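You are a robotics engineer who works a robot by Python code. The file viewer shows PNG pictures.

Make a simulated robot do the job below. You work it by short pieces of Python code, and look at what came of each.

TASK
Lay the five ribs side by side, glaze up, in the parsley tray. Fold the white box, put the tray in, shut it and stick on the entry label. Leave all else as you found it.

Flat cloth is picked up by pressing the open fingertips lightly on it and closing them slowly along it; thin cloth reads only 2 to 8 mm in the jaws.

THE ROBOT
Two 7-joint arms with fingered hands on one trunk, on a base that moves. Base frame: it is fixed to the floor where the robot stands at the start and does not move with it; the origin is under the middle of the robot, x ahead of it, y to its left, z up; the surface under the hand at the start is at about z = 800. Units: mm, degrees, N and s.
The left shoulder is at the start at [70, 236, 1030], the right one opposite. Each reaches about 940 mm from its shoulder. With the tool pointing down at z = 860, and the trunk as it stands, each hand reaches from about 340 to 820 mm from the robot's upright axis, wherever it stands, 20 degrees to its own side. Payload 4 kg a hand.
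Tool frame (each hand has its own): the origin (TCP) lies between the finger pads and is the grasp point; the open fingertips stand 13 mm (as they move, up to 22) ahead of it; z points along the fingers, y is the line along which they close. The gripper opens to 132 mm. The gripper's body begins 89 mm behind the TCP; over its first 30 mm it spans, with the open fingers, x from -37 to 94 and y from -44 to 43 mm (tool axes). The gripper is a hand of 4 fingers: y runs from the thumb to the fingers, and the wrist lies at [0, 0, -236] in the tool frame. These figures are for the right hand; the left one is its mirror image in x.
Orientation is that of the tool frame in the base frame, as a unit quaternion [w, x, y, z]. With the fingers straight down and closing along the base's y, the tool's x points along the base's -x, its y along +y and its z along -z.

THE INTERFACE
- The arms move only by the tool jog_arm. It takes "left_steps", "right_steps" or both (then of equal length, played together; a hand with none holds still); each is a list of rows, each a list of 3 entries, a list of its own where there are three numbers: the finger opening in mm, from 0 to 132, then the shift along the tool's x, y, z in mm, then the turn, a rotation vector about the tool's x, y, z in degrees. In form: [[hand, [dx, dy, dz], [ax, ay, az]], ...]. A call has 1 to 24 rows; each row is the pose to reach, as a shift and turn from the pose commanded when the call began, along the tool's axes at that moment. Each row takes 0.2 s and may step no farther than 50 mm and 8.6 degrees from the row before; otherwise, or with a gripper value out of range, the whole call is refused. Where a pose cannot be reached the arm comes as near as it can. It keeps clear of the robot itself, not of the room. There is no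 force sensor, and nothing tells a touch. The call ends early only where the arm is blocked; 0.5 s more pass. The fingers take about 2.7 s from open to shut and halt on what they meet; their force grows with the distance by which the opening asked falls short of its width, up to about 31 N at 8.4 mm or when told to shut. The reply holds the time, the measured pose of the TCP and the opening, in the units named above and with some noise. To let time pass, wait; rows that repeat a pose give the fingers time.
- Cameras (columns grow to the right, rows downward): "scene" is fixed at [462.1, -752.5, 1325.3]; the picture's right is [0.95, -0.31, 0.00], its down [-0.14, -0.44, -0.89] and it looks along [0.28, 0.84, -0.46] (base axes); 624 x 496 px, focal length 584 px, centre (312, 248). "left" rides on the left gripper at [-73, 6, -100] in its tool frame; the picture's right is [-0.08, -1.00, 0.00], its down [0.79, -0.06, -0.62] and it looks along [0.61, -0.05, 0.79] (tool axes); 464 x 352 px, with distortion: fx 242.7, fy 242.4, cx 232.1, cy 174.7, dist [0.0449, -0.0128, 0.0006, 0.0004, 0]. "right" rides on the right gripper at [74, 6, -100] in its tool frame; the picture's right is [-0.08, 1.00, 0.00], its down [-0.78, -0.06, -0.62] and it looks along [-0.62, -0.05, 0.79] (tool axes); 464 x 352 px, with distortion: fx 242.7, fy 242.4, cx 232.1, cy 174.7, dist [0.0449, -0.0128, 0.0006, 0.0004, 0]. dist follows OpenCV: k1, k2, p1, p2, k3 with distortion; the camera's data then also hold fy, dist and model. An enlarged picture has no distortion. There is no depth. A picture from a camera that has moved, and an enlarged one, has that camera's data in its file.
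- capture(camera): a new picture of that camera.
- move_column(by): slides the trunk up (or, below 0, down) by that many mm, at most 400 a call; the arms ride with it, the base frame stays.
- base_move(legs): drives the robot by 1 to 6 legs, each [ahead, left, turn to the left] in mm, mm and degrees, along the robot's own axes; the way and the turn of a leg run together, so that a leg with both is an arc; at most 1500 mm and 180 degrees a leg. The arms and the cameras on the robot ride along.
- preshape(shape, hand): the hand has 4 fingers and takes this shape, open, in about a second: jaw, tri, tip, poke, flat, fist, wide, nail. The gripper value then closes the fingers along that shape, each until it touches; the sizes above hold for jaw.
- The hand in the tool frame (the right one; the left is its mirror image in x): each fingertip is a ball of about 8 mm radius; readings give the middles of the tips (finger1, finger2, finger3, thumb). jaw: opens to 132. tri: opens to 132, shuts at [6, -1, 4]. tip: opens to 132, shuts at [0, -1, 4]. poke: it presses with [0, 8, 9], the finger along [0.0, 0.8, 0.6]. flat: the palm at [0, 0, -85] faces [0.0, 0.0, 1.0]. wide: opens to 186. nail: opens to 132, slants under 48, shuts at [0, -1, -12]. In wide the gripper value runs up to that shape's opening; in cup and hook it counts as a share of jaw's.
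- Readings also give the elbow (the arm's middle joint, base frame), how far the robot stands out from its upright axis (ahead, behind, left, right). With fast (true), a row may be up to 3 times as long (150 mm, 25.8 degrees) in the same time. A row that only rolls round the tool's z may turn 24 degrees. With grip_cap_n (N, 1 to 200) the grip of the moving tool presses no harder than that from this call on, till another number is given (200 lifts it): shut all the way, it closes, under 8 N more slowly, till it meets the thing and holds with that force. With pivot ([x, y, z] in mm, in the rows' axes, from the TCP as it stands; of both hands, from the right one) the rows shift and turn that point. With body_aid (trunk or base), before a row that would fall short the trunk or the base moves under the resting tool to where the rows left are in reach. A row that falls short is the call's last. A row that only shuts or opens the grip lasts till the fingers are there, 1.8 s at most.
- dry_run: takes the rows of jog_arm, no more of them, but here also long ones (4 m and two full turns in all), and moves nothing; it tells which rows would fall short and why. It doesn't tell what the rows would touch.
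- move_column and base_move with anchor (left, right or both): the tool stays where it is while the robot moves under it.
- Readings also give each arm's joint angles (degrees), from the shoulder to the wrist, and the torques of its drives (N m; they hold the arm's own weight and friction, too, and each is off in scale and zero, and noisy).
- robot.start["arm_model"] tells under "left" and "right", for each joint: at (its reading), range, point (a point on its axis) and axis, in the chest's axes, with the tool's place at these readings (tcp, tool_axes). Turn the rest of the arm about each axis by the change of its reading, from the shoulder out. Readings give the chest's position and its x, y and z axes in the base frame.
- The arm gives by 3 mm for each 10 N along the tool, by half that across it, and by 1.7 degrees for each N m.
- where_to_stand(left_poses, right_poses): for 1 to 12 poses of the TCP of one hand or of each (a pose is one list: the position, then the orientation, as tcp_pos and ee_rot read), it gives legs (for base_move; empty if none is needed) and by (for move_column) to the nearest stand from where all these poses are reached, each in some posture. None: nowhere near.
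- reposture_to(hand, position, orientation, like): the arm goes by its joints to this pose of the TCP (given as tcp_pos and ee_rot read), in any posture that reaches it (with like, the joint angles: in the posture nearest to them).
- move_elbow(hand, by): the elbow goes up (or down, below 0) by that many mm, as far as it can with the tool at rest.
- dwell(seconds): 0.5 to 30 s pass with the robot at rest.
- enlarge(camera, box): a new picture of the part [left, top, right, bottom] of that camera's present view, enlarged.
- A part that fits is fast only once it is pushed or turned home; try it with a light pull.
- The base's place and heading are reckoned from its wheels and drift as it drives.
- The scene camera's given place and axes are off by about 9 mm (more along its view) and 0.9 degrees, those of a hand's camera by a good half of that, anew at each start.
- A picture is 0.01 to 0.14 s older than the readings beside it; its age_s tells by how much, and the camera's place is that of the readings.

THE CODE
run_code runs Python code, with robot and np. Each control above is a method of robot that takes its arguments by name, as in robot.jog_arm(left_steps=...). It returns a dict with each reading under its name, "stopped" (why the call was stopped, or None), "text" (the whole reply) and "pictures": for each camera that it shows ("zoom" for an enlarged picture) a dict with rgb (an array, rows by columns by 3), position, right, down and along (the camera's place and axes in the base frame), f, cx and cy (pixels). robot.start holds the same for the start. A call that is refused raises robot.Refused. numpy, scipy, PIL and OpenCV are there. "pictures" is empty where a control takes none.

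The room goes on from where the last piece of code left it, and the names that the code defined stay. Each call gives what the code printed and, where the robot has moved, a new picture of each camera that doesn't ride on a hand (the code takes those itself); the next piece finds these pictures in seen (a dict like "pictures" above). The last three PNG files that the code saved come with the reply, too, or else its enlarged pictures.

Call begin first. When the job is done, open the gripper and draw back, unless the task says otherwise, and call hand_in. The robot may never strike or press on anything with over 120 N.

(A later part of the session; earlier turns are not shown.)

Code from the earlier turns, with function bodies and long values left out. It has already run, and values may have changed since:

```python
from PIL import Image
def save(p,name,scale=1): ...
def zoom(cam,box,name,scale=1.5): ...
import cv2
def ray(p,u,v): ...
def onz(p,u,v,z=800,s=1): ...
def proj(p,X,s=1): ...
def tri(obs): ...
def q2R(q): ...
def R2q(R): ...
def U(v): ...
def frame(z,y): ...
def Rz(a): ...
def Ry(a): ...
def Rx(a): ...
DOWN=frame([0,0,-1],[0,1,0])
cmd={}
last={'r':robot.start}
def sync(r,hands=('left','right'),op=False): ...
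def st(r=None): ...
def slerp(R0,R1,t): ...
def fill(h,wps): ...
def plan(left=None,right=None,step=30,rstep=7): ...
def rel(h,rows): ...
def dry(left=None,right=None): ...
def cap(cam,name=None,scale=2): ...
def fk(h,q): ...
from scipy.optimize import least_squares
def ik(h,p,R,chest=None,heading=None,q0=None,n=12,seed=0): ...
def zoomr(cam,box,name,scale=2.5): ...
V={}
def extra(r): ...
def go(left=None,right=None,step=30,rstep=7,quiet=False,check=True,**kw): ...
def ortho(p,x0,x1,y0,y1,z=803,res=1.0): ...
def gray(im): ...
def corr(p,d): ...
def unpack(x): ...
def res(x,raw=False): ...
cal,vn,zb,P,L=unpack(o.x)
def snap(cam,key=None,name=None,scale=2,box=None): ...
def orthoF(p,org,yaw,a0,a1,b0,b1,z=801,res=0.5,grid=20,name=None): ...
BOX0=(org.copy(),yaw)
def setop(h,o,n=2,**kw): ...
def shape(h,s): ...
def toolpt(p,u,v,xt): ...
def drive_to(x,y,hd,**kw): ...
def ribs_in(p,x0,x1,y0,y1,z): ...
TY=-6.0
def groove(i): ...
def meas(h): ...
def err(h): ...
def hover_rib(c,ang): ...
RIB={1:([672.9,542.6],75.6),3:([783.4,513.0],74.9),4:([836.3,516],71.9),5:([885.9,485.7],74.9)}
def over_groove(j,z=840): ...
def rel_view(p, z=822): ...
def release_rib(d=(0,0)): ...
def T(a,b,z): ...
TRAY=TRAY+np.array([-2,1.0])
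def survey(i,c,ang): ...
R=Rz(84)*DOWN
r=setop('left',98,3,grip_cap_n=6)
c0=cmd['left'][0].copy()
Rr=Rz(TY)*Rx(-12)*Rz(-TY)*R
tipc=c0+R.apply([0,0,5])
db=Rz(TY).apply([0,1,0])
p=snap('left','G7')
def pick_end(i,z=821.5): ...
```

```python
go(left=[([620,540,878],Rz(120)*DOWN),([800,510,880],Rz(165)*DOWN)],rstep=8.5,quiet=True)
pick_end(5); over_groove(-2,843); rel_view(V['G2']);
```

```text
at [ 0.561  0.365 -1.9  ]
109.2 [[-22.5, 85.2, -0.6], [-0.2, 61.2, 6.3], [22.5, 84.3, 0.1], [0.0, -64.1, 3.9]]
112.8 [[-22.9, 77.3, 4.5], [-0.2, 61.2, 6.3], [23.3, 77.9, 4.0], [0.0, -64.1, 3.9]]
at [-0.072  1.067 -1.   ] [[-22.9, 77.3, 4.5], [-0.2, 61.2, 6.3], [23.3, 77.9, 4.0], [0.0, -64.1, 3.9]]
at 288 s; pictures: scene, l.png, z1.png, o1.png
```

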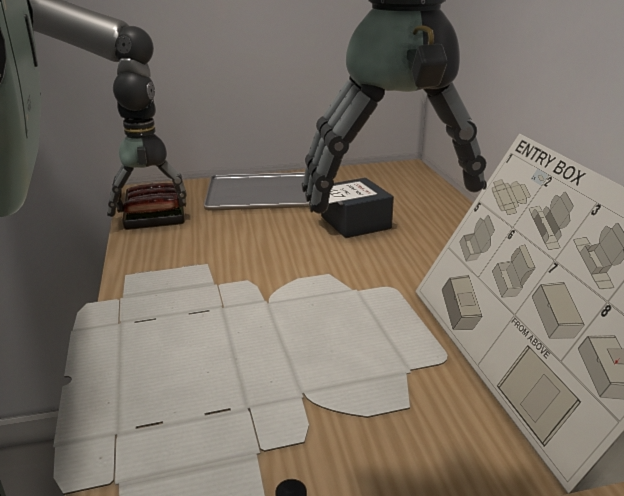

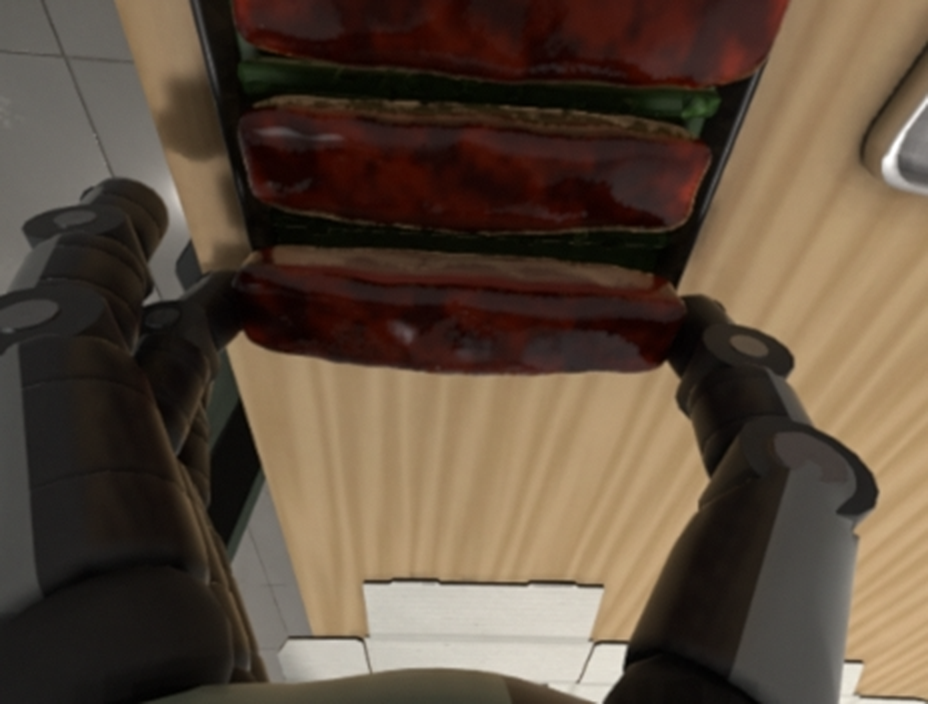

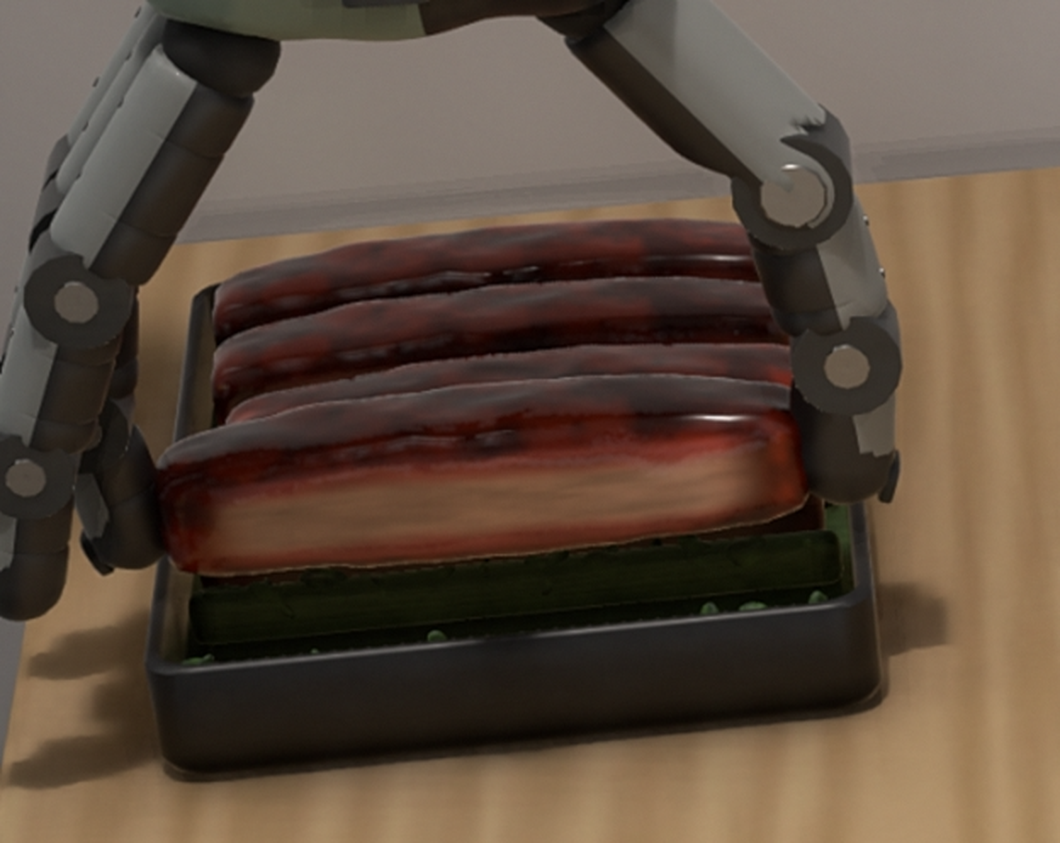

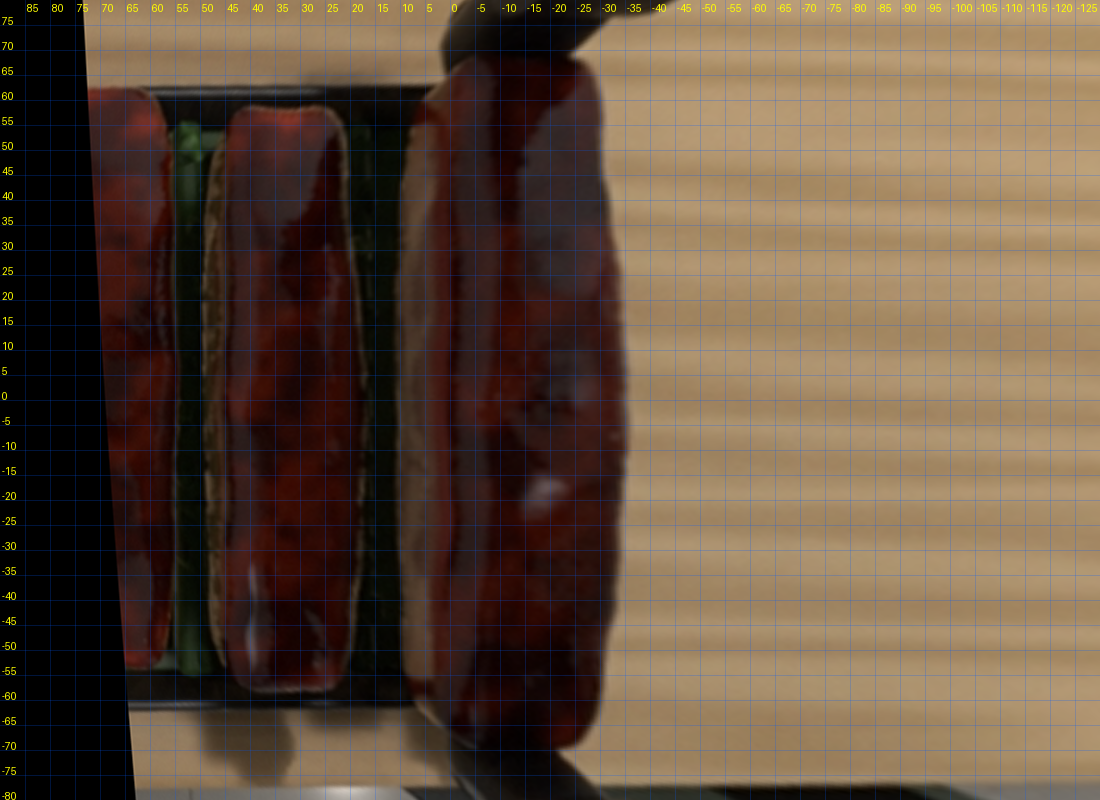

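```python
go(left=[(cmd['left'][0]+[0.3,-2.2,-2.5],None)],step=2.5,quiet=True)
p=snap('left','G2'); rel_view(p); st()
```

```text
left [504.3 437.2 841.7] err [-1.2  1.9 -0.3] rerr [ 0.1  0.1 -0. ] open 112.8 q [86, 100, -109, 134, -72, -15, -65] elb [285, 583, 1247]
right [ 697.1 -299.8 1131.8] err [0.4 0.1 1.8] rerr [-0.2 -0.1 -0. ] open 131.8 q [150, 47, -135, 116, -78, 35, -23] elb [458, -476, 1462]
t 288.3 base [243.6, 2.1, 0.3] chest [247.6, 0.1, 1252.7]
at 288 s; pictures: scene, o1.png
```

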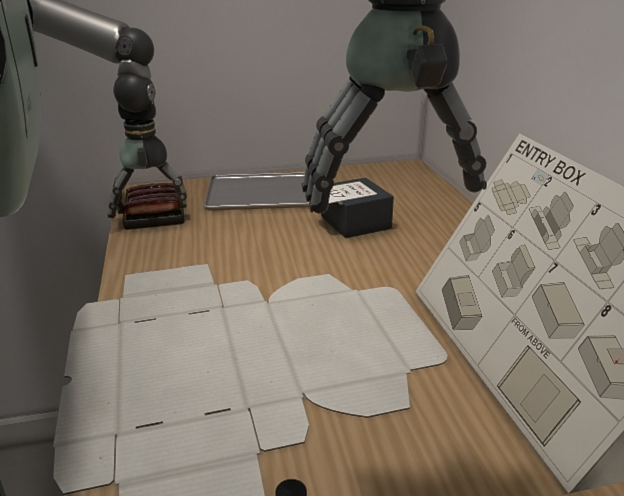

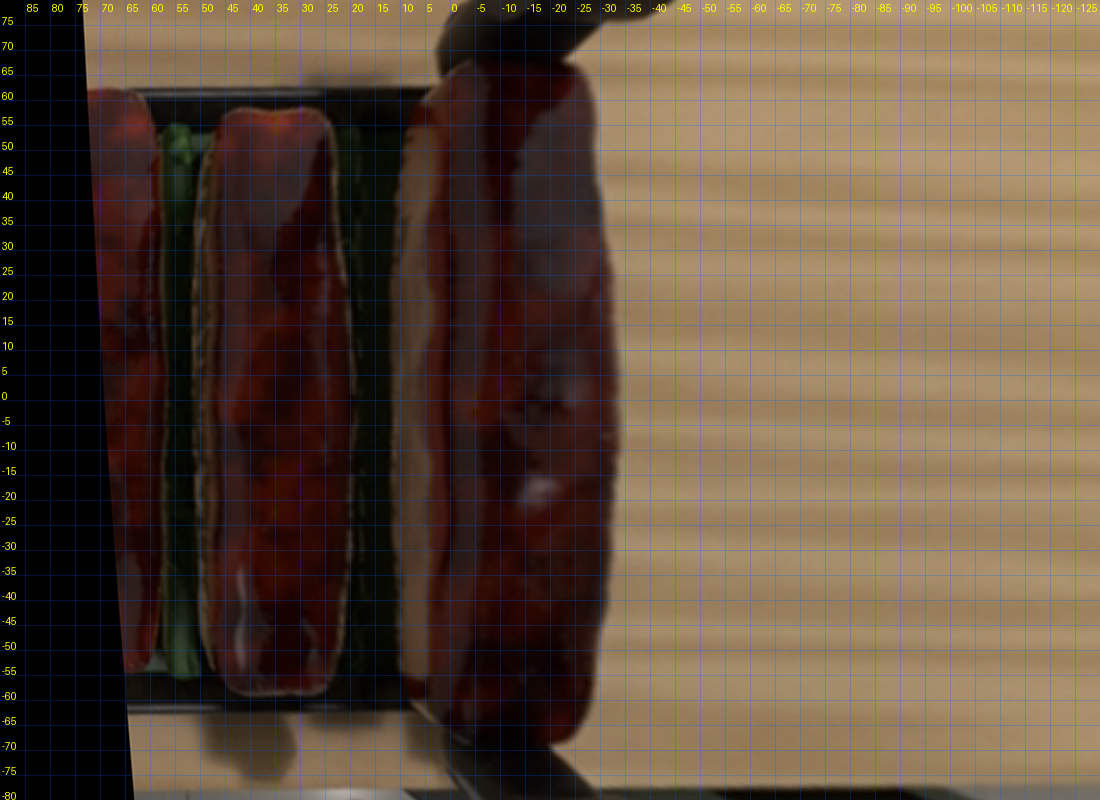

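```python
release_rib((0,0))
go(left=[(T(30,0,885),Rz(130)*DOWN),(T(-10,0,900),Rz(174)*DOWN)],rstep=8.5,quiet=True)
p=snap('left','G4','l.png'); orthoF(p,TRAY,-6,-80,80,-110,110,z=826,res=0.2,grid=10,name='o1.png');
```

```text
at 296 s; pictures: scene, z1.png, l.png, o1.png
```

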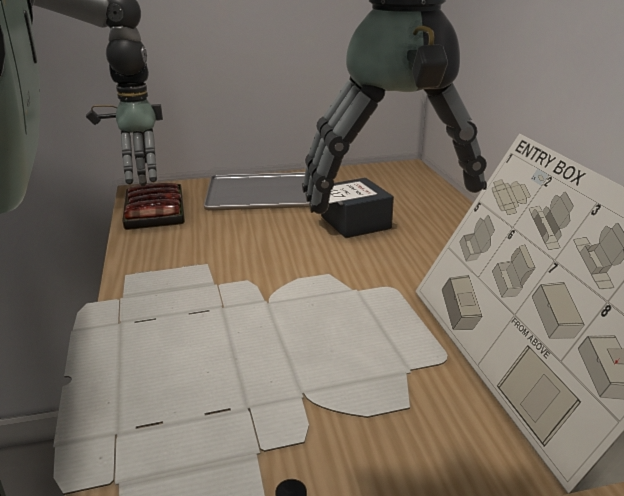

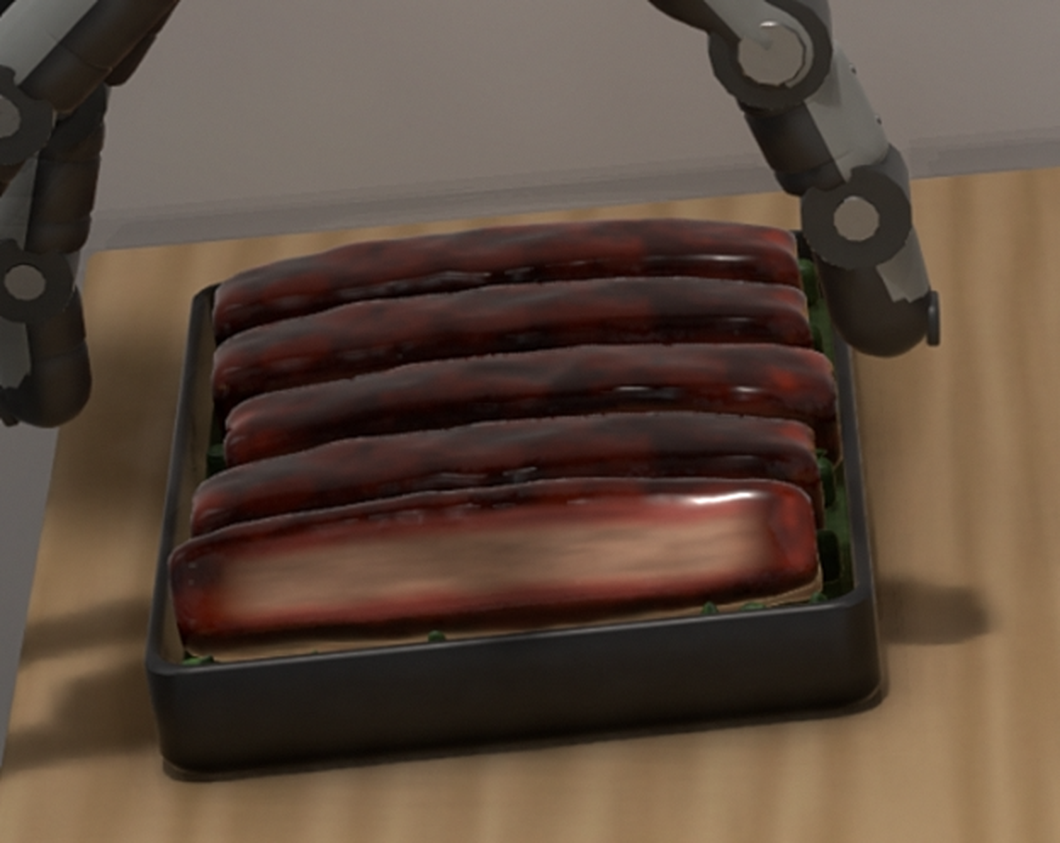

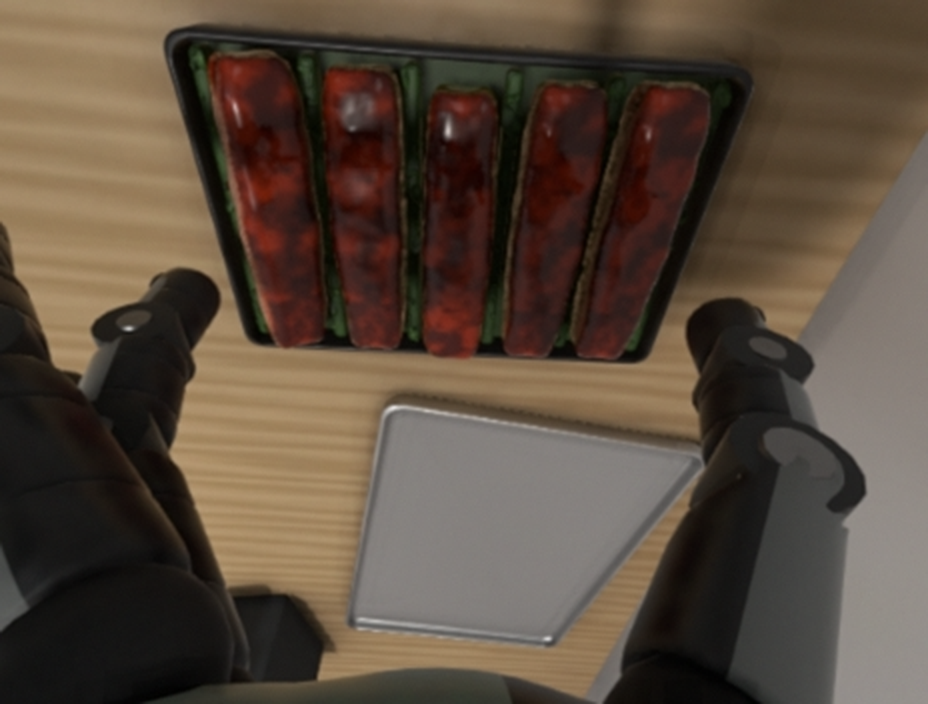

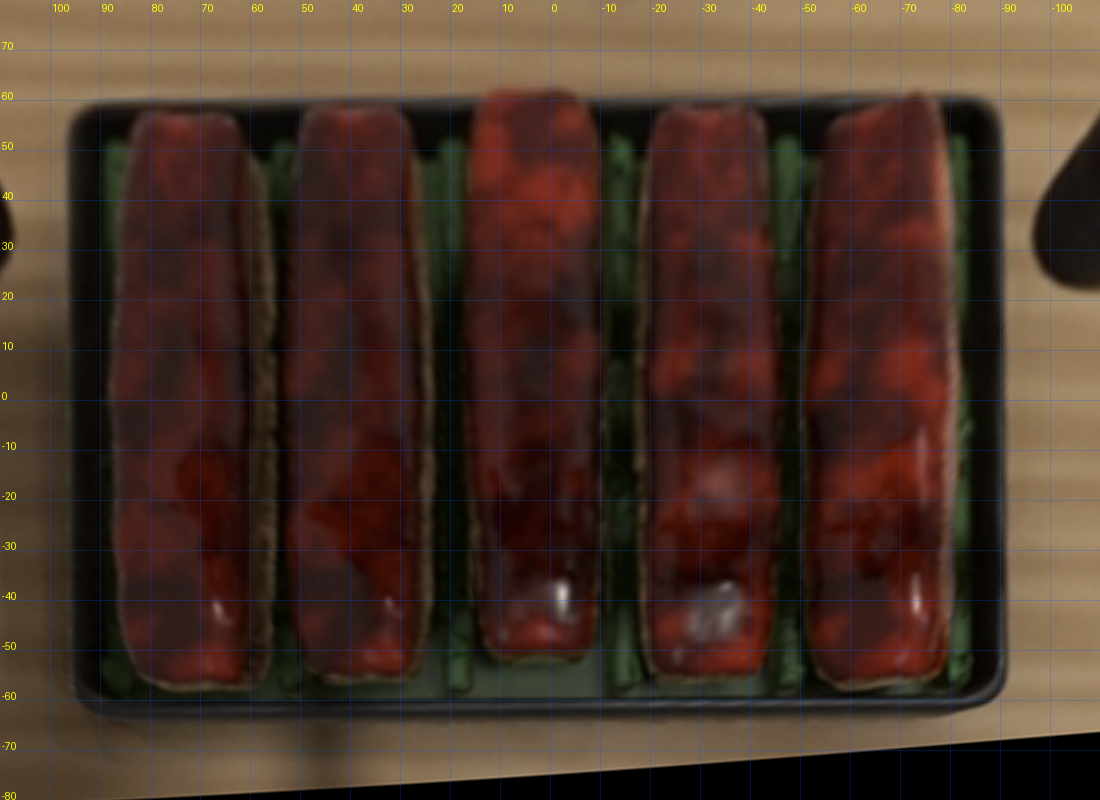

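```python
R=Rz(84)*DOWN; Rr=Rz(TY)*Rx(-27)*Rz(-TY)*R
go(left=[(T(20,-40,885),Rz(130)*DOWN),(T(-1,-73,868),R)],rstep=8.5,quiet=True)
tip=T(-1,-73.5,830.3)
go(left=[(tip+[0,0,20]-Rr.apply([0,0,5]),Rr)],step=8,rstep=6,quiet=True); e=err('left'); print(e)
go(left=[(tip-Rr.apply([0,0,5])-e,Rr)],step=4)
snap('scene',box=[110,165,200,235],name='z0.png',scale=1.7)
r=setop('left',98,3,grip_cap_n=7); print(r['left_opening'],r['left_fingertips'])
c0=cmd['left'][0]+Rr.apply([0,0,5])
go(left=[(c0+[0,0,6]-Rr.apply([0,0,5]),Rr),(c0+[0,0,8]-db*3-R.apply([0,0,5]),R)],step=2,rstep=4)
snap('scene',box=[110,165,200,235],name='z1.png',scale=1.7); p=snap('left','G2'); rel_view(p);
```

```text
[ 0.109  0.637 -0.955]
left [503.2 435.3 833.2] err [-1.  -0.1 -2.5] rerr [-0.  -0.1 -0.1] open 124.8 q [52, 102, -86, 115, -54, 20, -85] elb [278, 579, 1282]
right [ 698.6 -298.4 1130.5] err [1.9 1.5 0.5] rerr [-0.2 -0.1 -0. ] open 131.8 q [150, 48, -135, 117, -78, 35, -22] elb [458, -475, 1462]
t 301.3 base [243.6, 2.1, 0.3] chest [247.4, 1.1, 1253.4]
106.1 [[-23.2, 85.8, -1.1], [-0.1, 58.9, 5.1], [22.7, 85.6, 0.7], [0.5, -65.8, 4.1]]
left [503.2 430.1 843.8] err [-0.4 -0.1 -0.5] rerr [0.1 0.1 0.2] open 110.7 q [52, 99, -79, 135, -66, -15, -63] elb [297, 584, 1274]
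right [ 698.8 -298.7 1130.3] err [2.1 1.2 0.3] rerr [-0.2  0.   0. ] open 131.8 q [150, 48, -135, 117, -78, 35, -22] elb [458, -475, 1462]
t 305.5 base [243.6, 2.1, 0.3] chest [247.7, 0.7, 1253.4]
at 306 s; pictures: scene, z0.png, z1.png, o1.png
```

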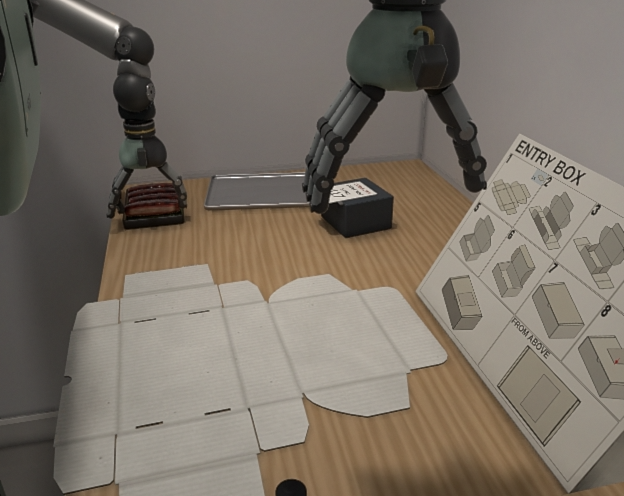

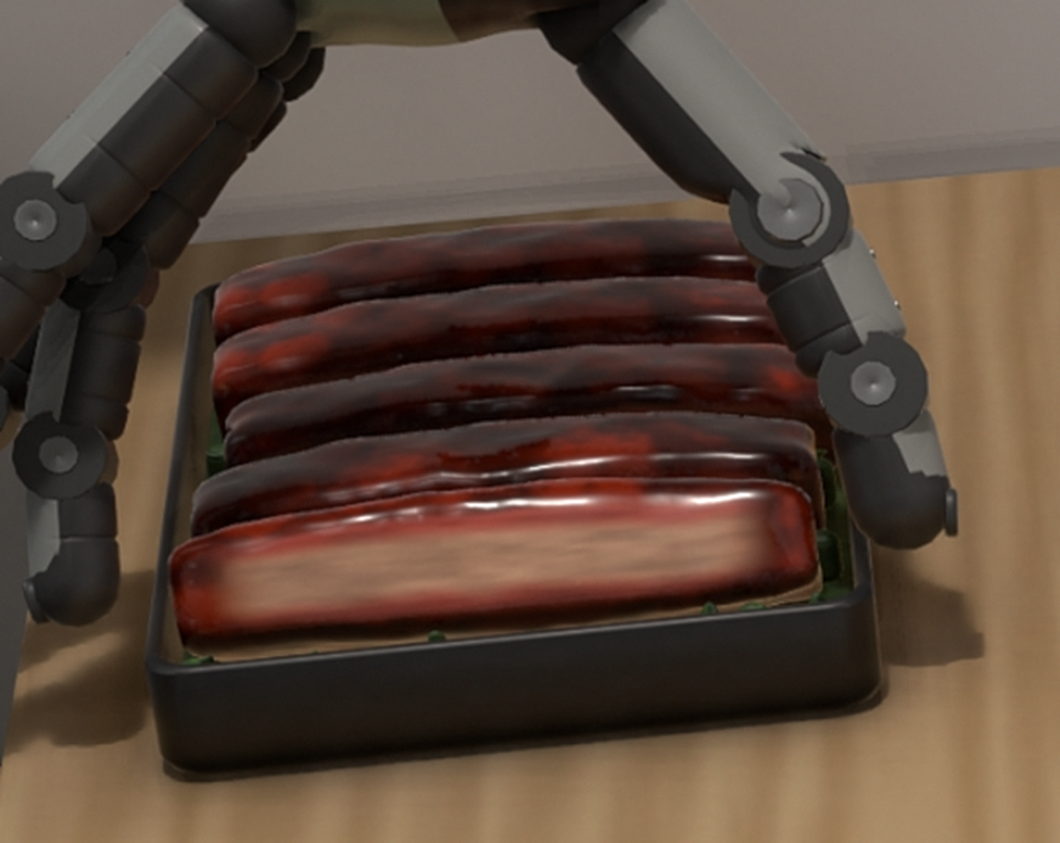

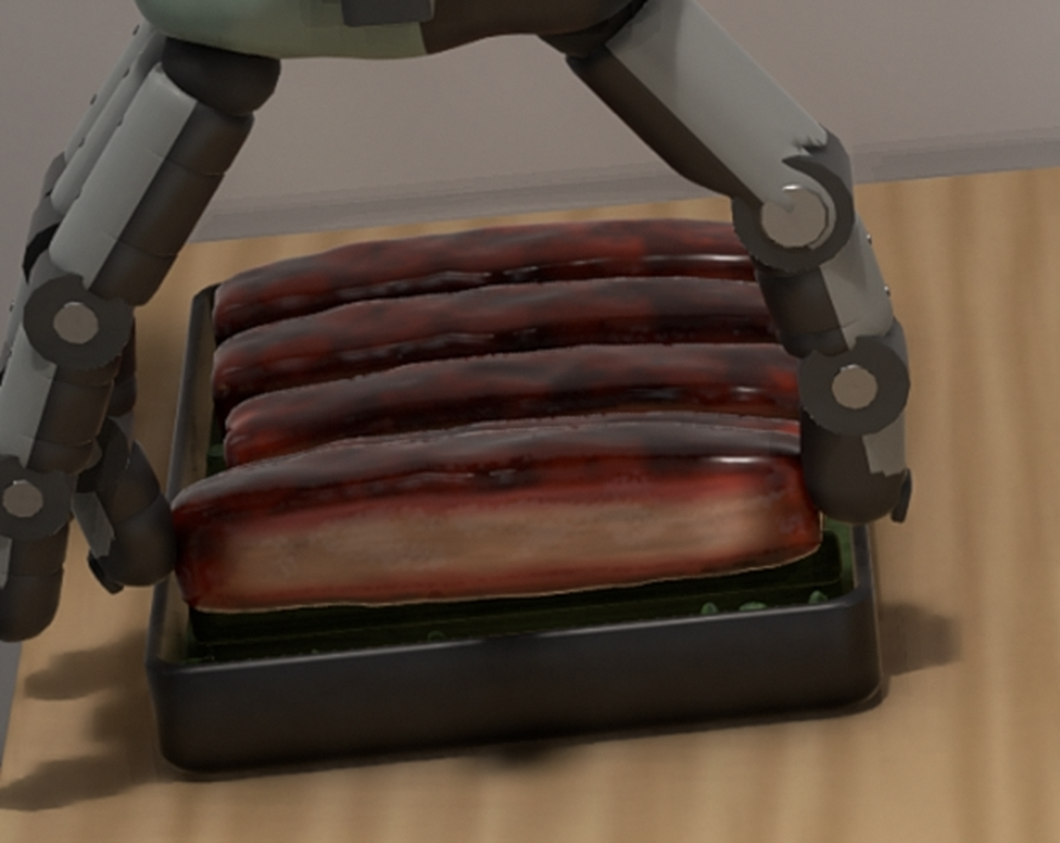

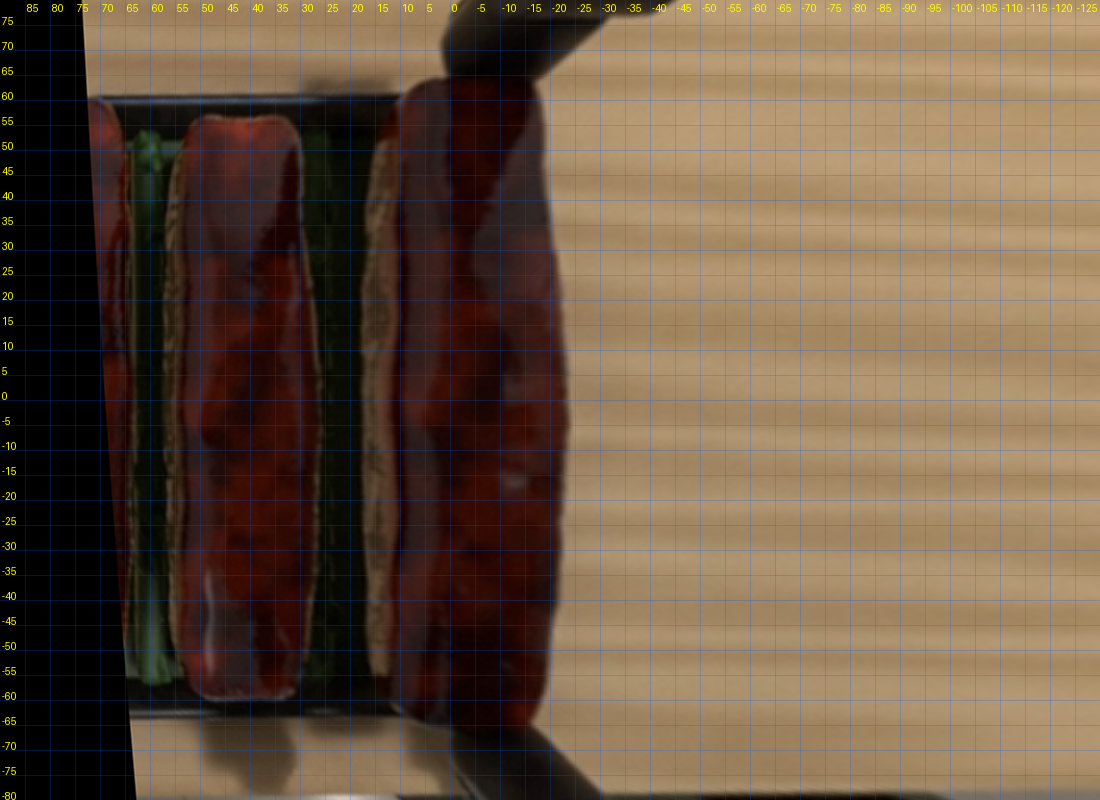

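```python
go(left=[(cmd['left'][0]+[0,0.8,-4],None)],step=2)
p=snap('left','G2'); rel_view(p); Image.open('o1.png').save('o0.png')
go(left=[(cmd['left'][0]+[0,0,-4],None)],step=1.5)
snap('scene',box=[110,165,200,235],name='z1.png',scale=1.7); p=snap('left','G2'); rel_view(p);
```

```text
left [502.6 430.8 838.9] err [-1.  -0.2 -1.4] rerr [0.1 0.1 0.2] open 110.7 q [51, 99, -80, 134, -65, -15, -64] elb [300, 583, 1274]
right [ 698.4 -298.7 1130.5] err [1.7 1.2 0.5] rerr [-0.2 -0.1 -0. ] open 131.8 q [150, 48, -135, 117, -78, 35, -22] elb [458, -475, 1462]
t 306.4 base [243.6, 2.1, 0.3] chest [247.3, 0.8, 1253.4]
left [503.9 430.5 836. ] err [ 0.3 -0.5 -0.3] rerr [-0.1  0.1  0.2] open 110.7 q [51, 99, -80, 134, -65, -15, -64] elb [300, 584, 1276]
right [ 698.5 -298.6 1130.5] err [1.8 1.3 0.5] rerr [-0.2 -0.1 -0. ] open 131.8 q [150, 48, -135, 117, -78, 35, -22] elb [458, -475, 1462]
t 307.1 base [243.6, 2.1, 0.3] chest [247.4, 0.8, 1253.4]
at 307 s; pictures: scene, o0.png, z1.png, o1.png
```

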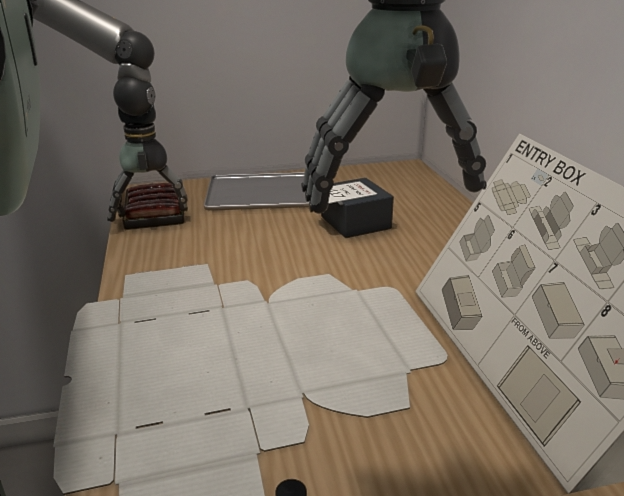

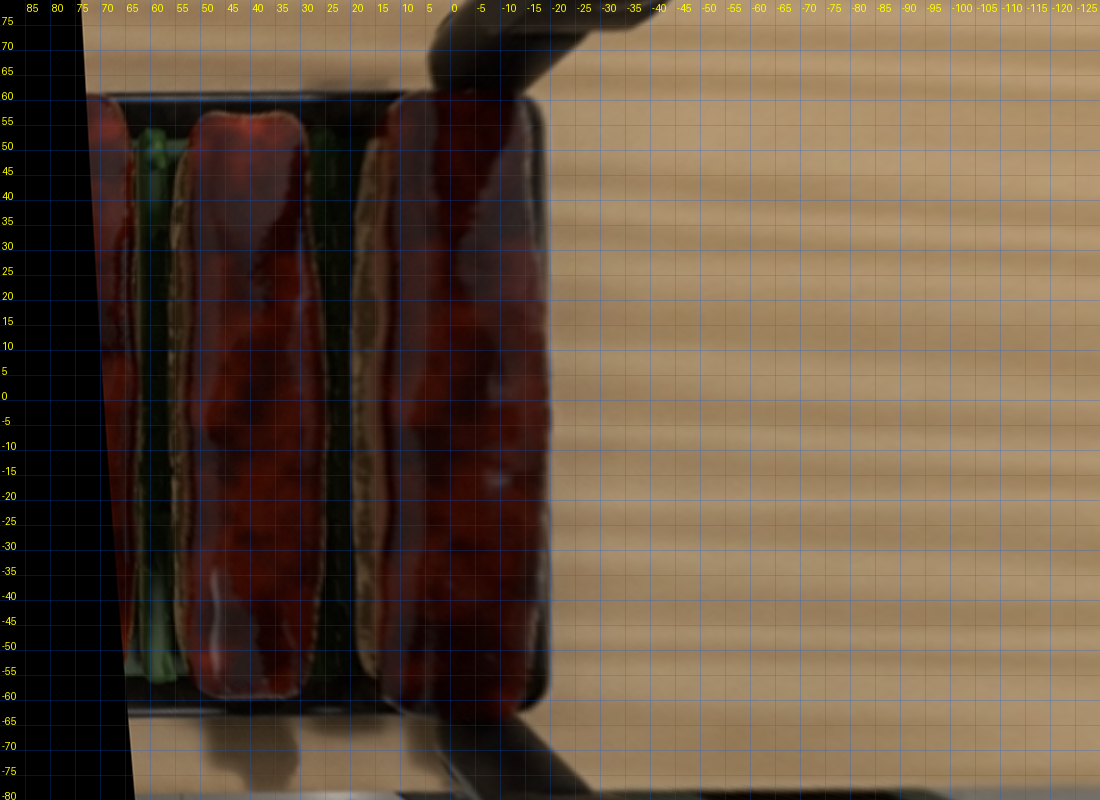

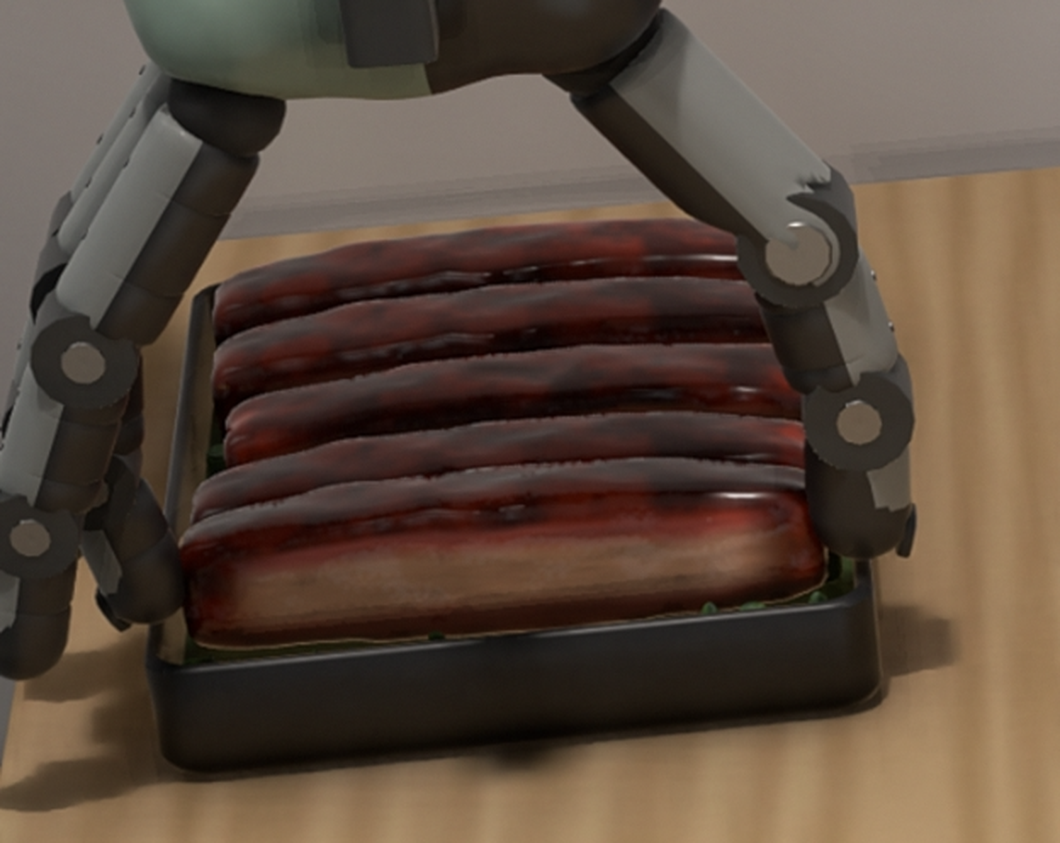

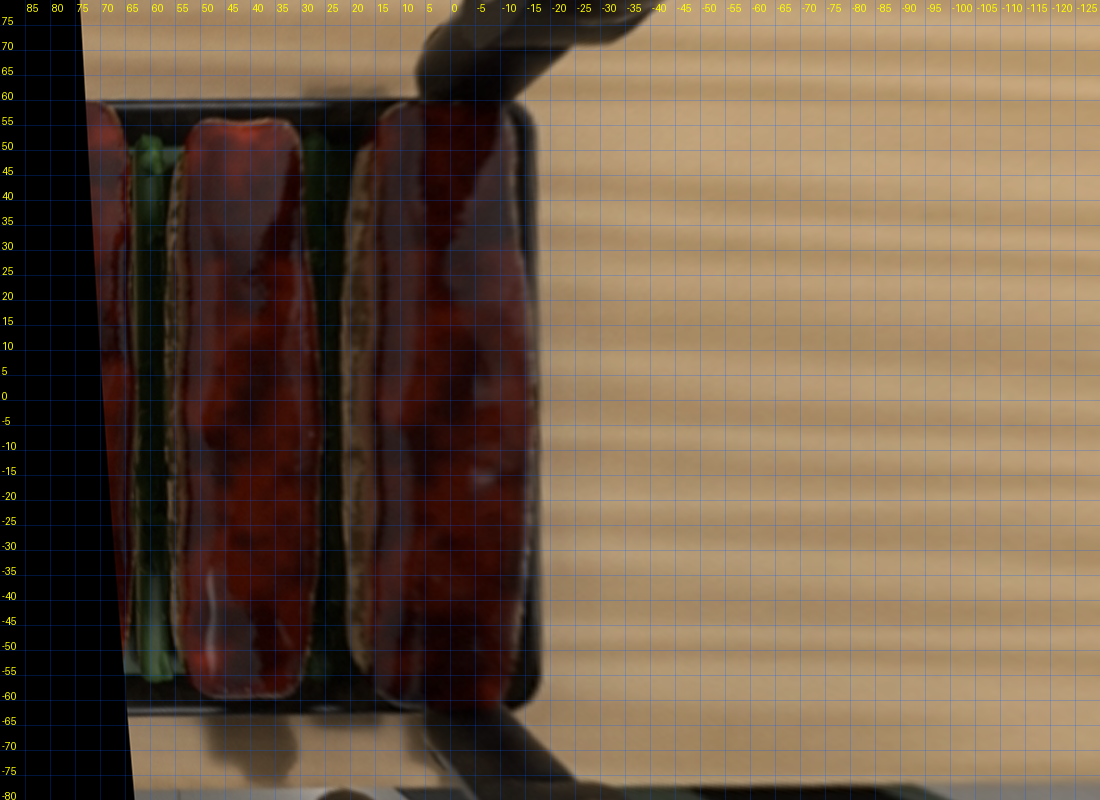

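```python
go(left=[(cmd['left'][0]+[0,0,-1.5],None)],step=1.5,quiet=True)
setop('left',120,3)
go(left=[(cmd['left'][0]+[0,0,35],None,126)],step=12,quiet=True)
snap('scene',box=[110,165,200,235],name='z1.png',scale=1.7)
go(left=[(T(30,0,885),Rz(130)*DOWN),(T(-10,0,900),Rz(174)*DOWN)],rstep=8.5,quiet=True)
p=snap('left','G4'); orthoF(p,TRAY,-6,-80,80,-110,110,z=826,res=0.2,grid=10,name='o1.png');
```

```text
at 314 s; pictures: scene, z1.png, o1.png
```

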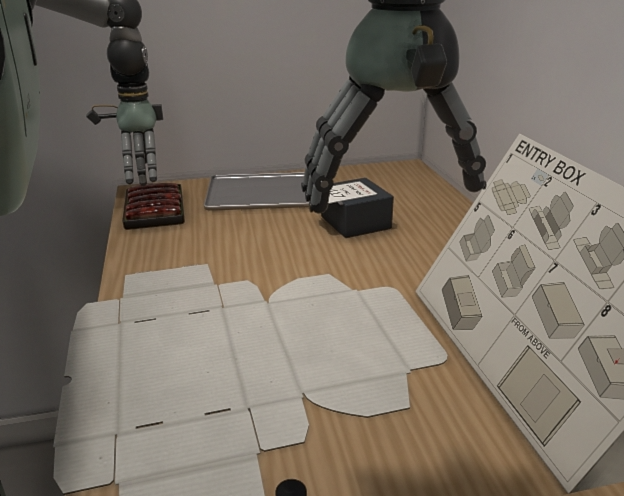

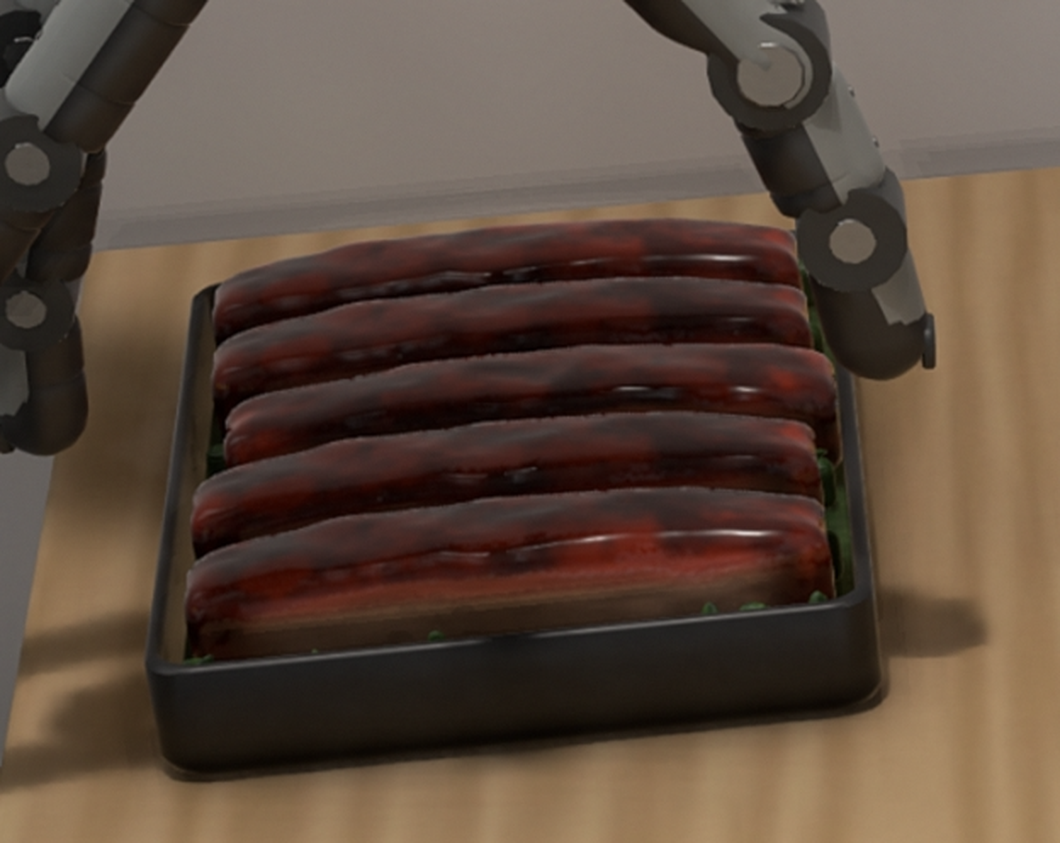

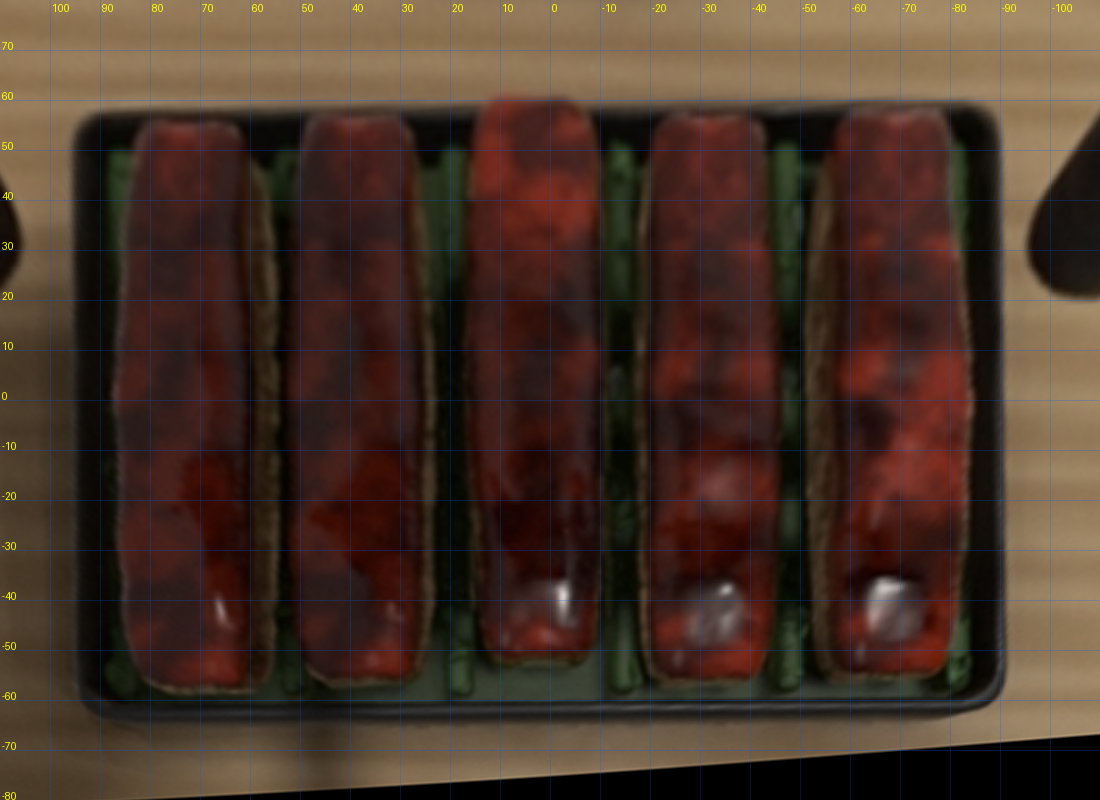

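```python
go(left=[([620,430,900],Rz(120)*DOWN),([740,300,1000],Rz(90)*DOWN)],step=40,rstep=8.5,quiet=True)
shape('left','jaw')
r=robot.move_column(by=100); sync(r)
drive_to(-20,-35,-3)
pl=snap('left','K1','l.png'); pr=snap('right','K2','r.png')
```

```text
[] None
left [ 491.2  233.3 1099. ] err [0. 0. 0.] rerr [0. 0. 0.] open 131.9 q [123, 50, -124, 111, -75, 16, -33] elb [290, 432, 1472]
right [ 416.1 -362.4 1230.9] err [0. 0. 0.] rerr [0. 0. 0.] open 131.8 q [150, 48, -135, 117, -78, 34, -22] elb [168, -526, 1562]
t 323.0 base [-16.3, -35.7, -3.0] chest [-15.6, -39.8, 1356.4]
at 323 s; pictures: scene, l.png, r.png
```

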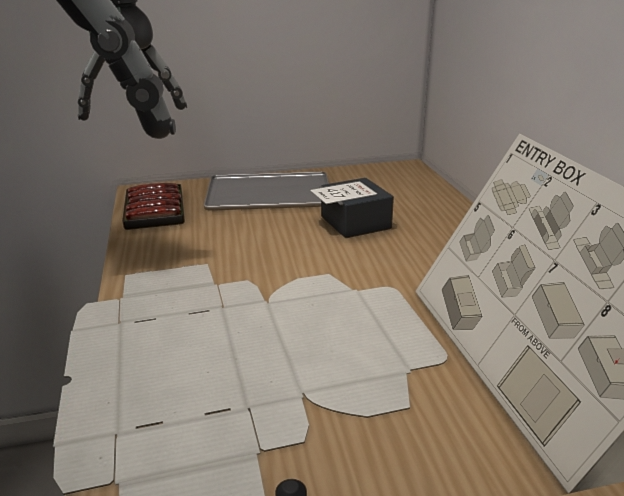

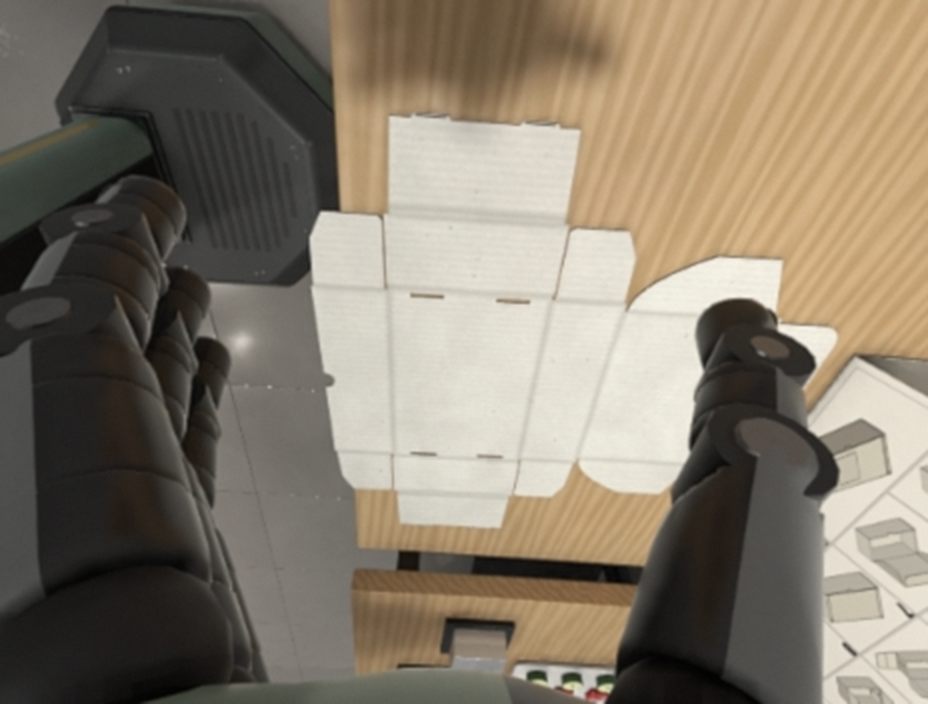

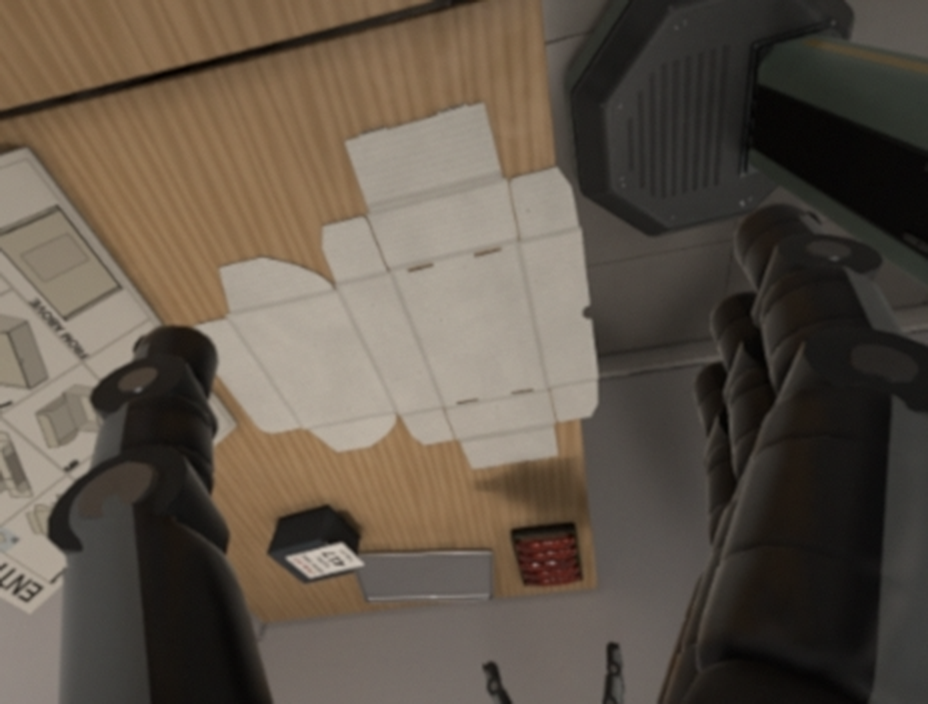

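```python
PB=Rz(-BOX0[1]).apply(np.c_[P-BOX0[0],np.zeros(len(P))])[:,:2]   # features in box frame
refB=gray(np.array(orthoF(V['L4'],BOX0[0],BOX0[1],-220,440,-340,340,z=801,res=1.0,grid=0)))
def locate_flat(p,org,yaw,ids=range(22),s=14):
    g=gray(np.array(orthoF(p,org,yaw,-220,440,-340,340,z=801,res=1.0,grid=0))); A=[];Bq=[]
    for i in ids:
        r_=int(round(440-PB[i][0]));c=int(round(340-PB[i][1]));w=18
        m=cv2.matchTemplate(g[r_-w-s:r_+w+s+1,c-w-s:c+w+s+1],refB[r_-w:r_+w+1,c-w:c+w+1],cv2.TM_CCOEFF_NORMED); j=np.unravel_index(m.argmax(),m.shape)
        if m.max()<0.78 or min(j)==0 or max(j)==2*s: continue
        dr=(m[j[0]-1,j[1]]-m[j[0]+1,j[1]])/(2*(m[j[0]-1,j[1]]-2*m[j]+m[j[0]+1,j[1]])); dc=(m[j[0],j[1]-1]-m[j[0],j[1]+1])/(2*(m[j[0],j[1]-1]-2*m[j]+m[j[0],j[1]+1]))
        A.append([440-r_,340-c]);Bq.append([440-r_-(j[0]+dr-s),340-c-(j[1]+dc-s)])
    A=np.array(A,float);Bq=np.array(Bq)
    f=lambda x:(Rz(x[2]).apply(np.c_[A,0*A[:,0]])[:,:2]+x[:2]-Bq).ravel()
    o=least_squares(f,[0,0,0],loss='soft_l1'); x=o.x
    return np.array(org)+Rz(yaw).apply([x[0],x[1],0])[:2], yaw+x[2], len(A), float(np.std(o.fun))
a=locate_flat(pl,*BOX0); b=locate_flat(pr,*BOX0); c=locate_flat(snap('scene'),*BOX0); print(a,b,c,BOX0)
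```

```text
(array([493.475, -62.974]), np.float64(-3.090469992775599), 18, 0.38237976400255114) (array([493.124, -61.624]), np.float64(-3.0691155857709544), 21, 0.41761722822317066) (array([490.314, -57.507]), np.float64(-2.8806423151366802), 20, 0.21112798008077255) (array([490.351, -57.597]), np.float64(-2.9033930681934113))
at 323 s; pictures: none, as the robot has not moved
```

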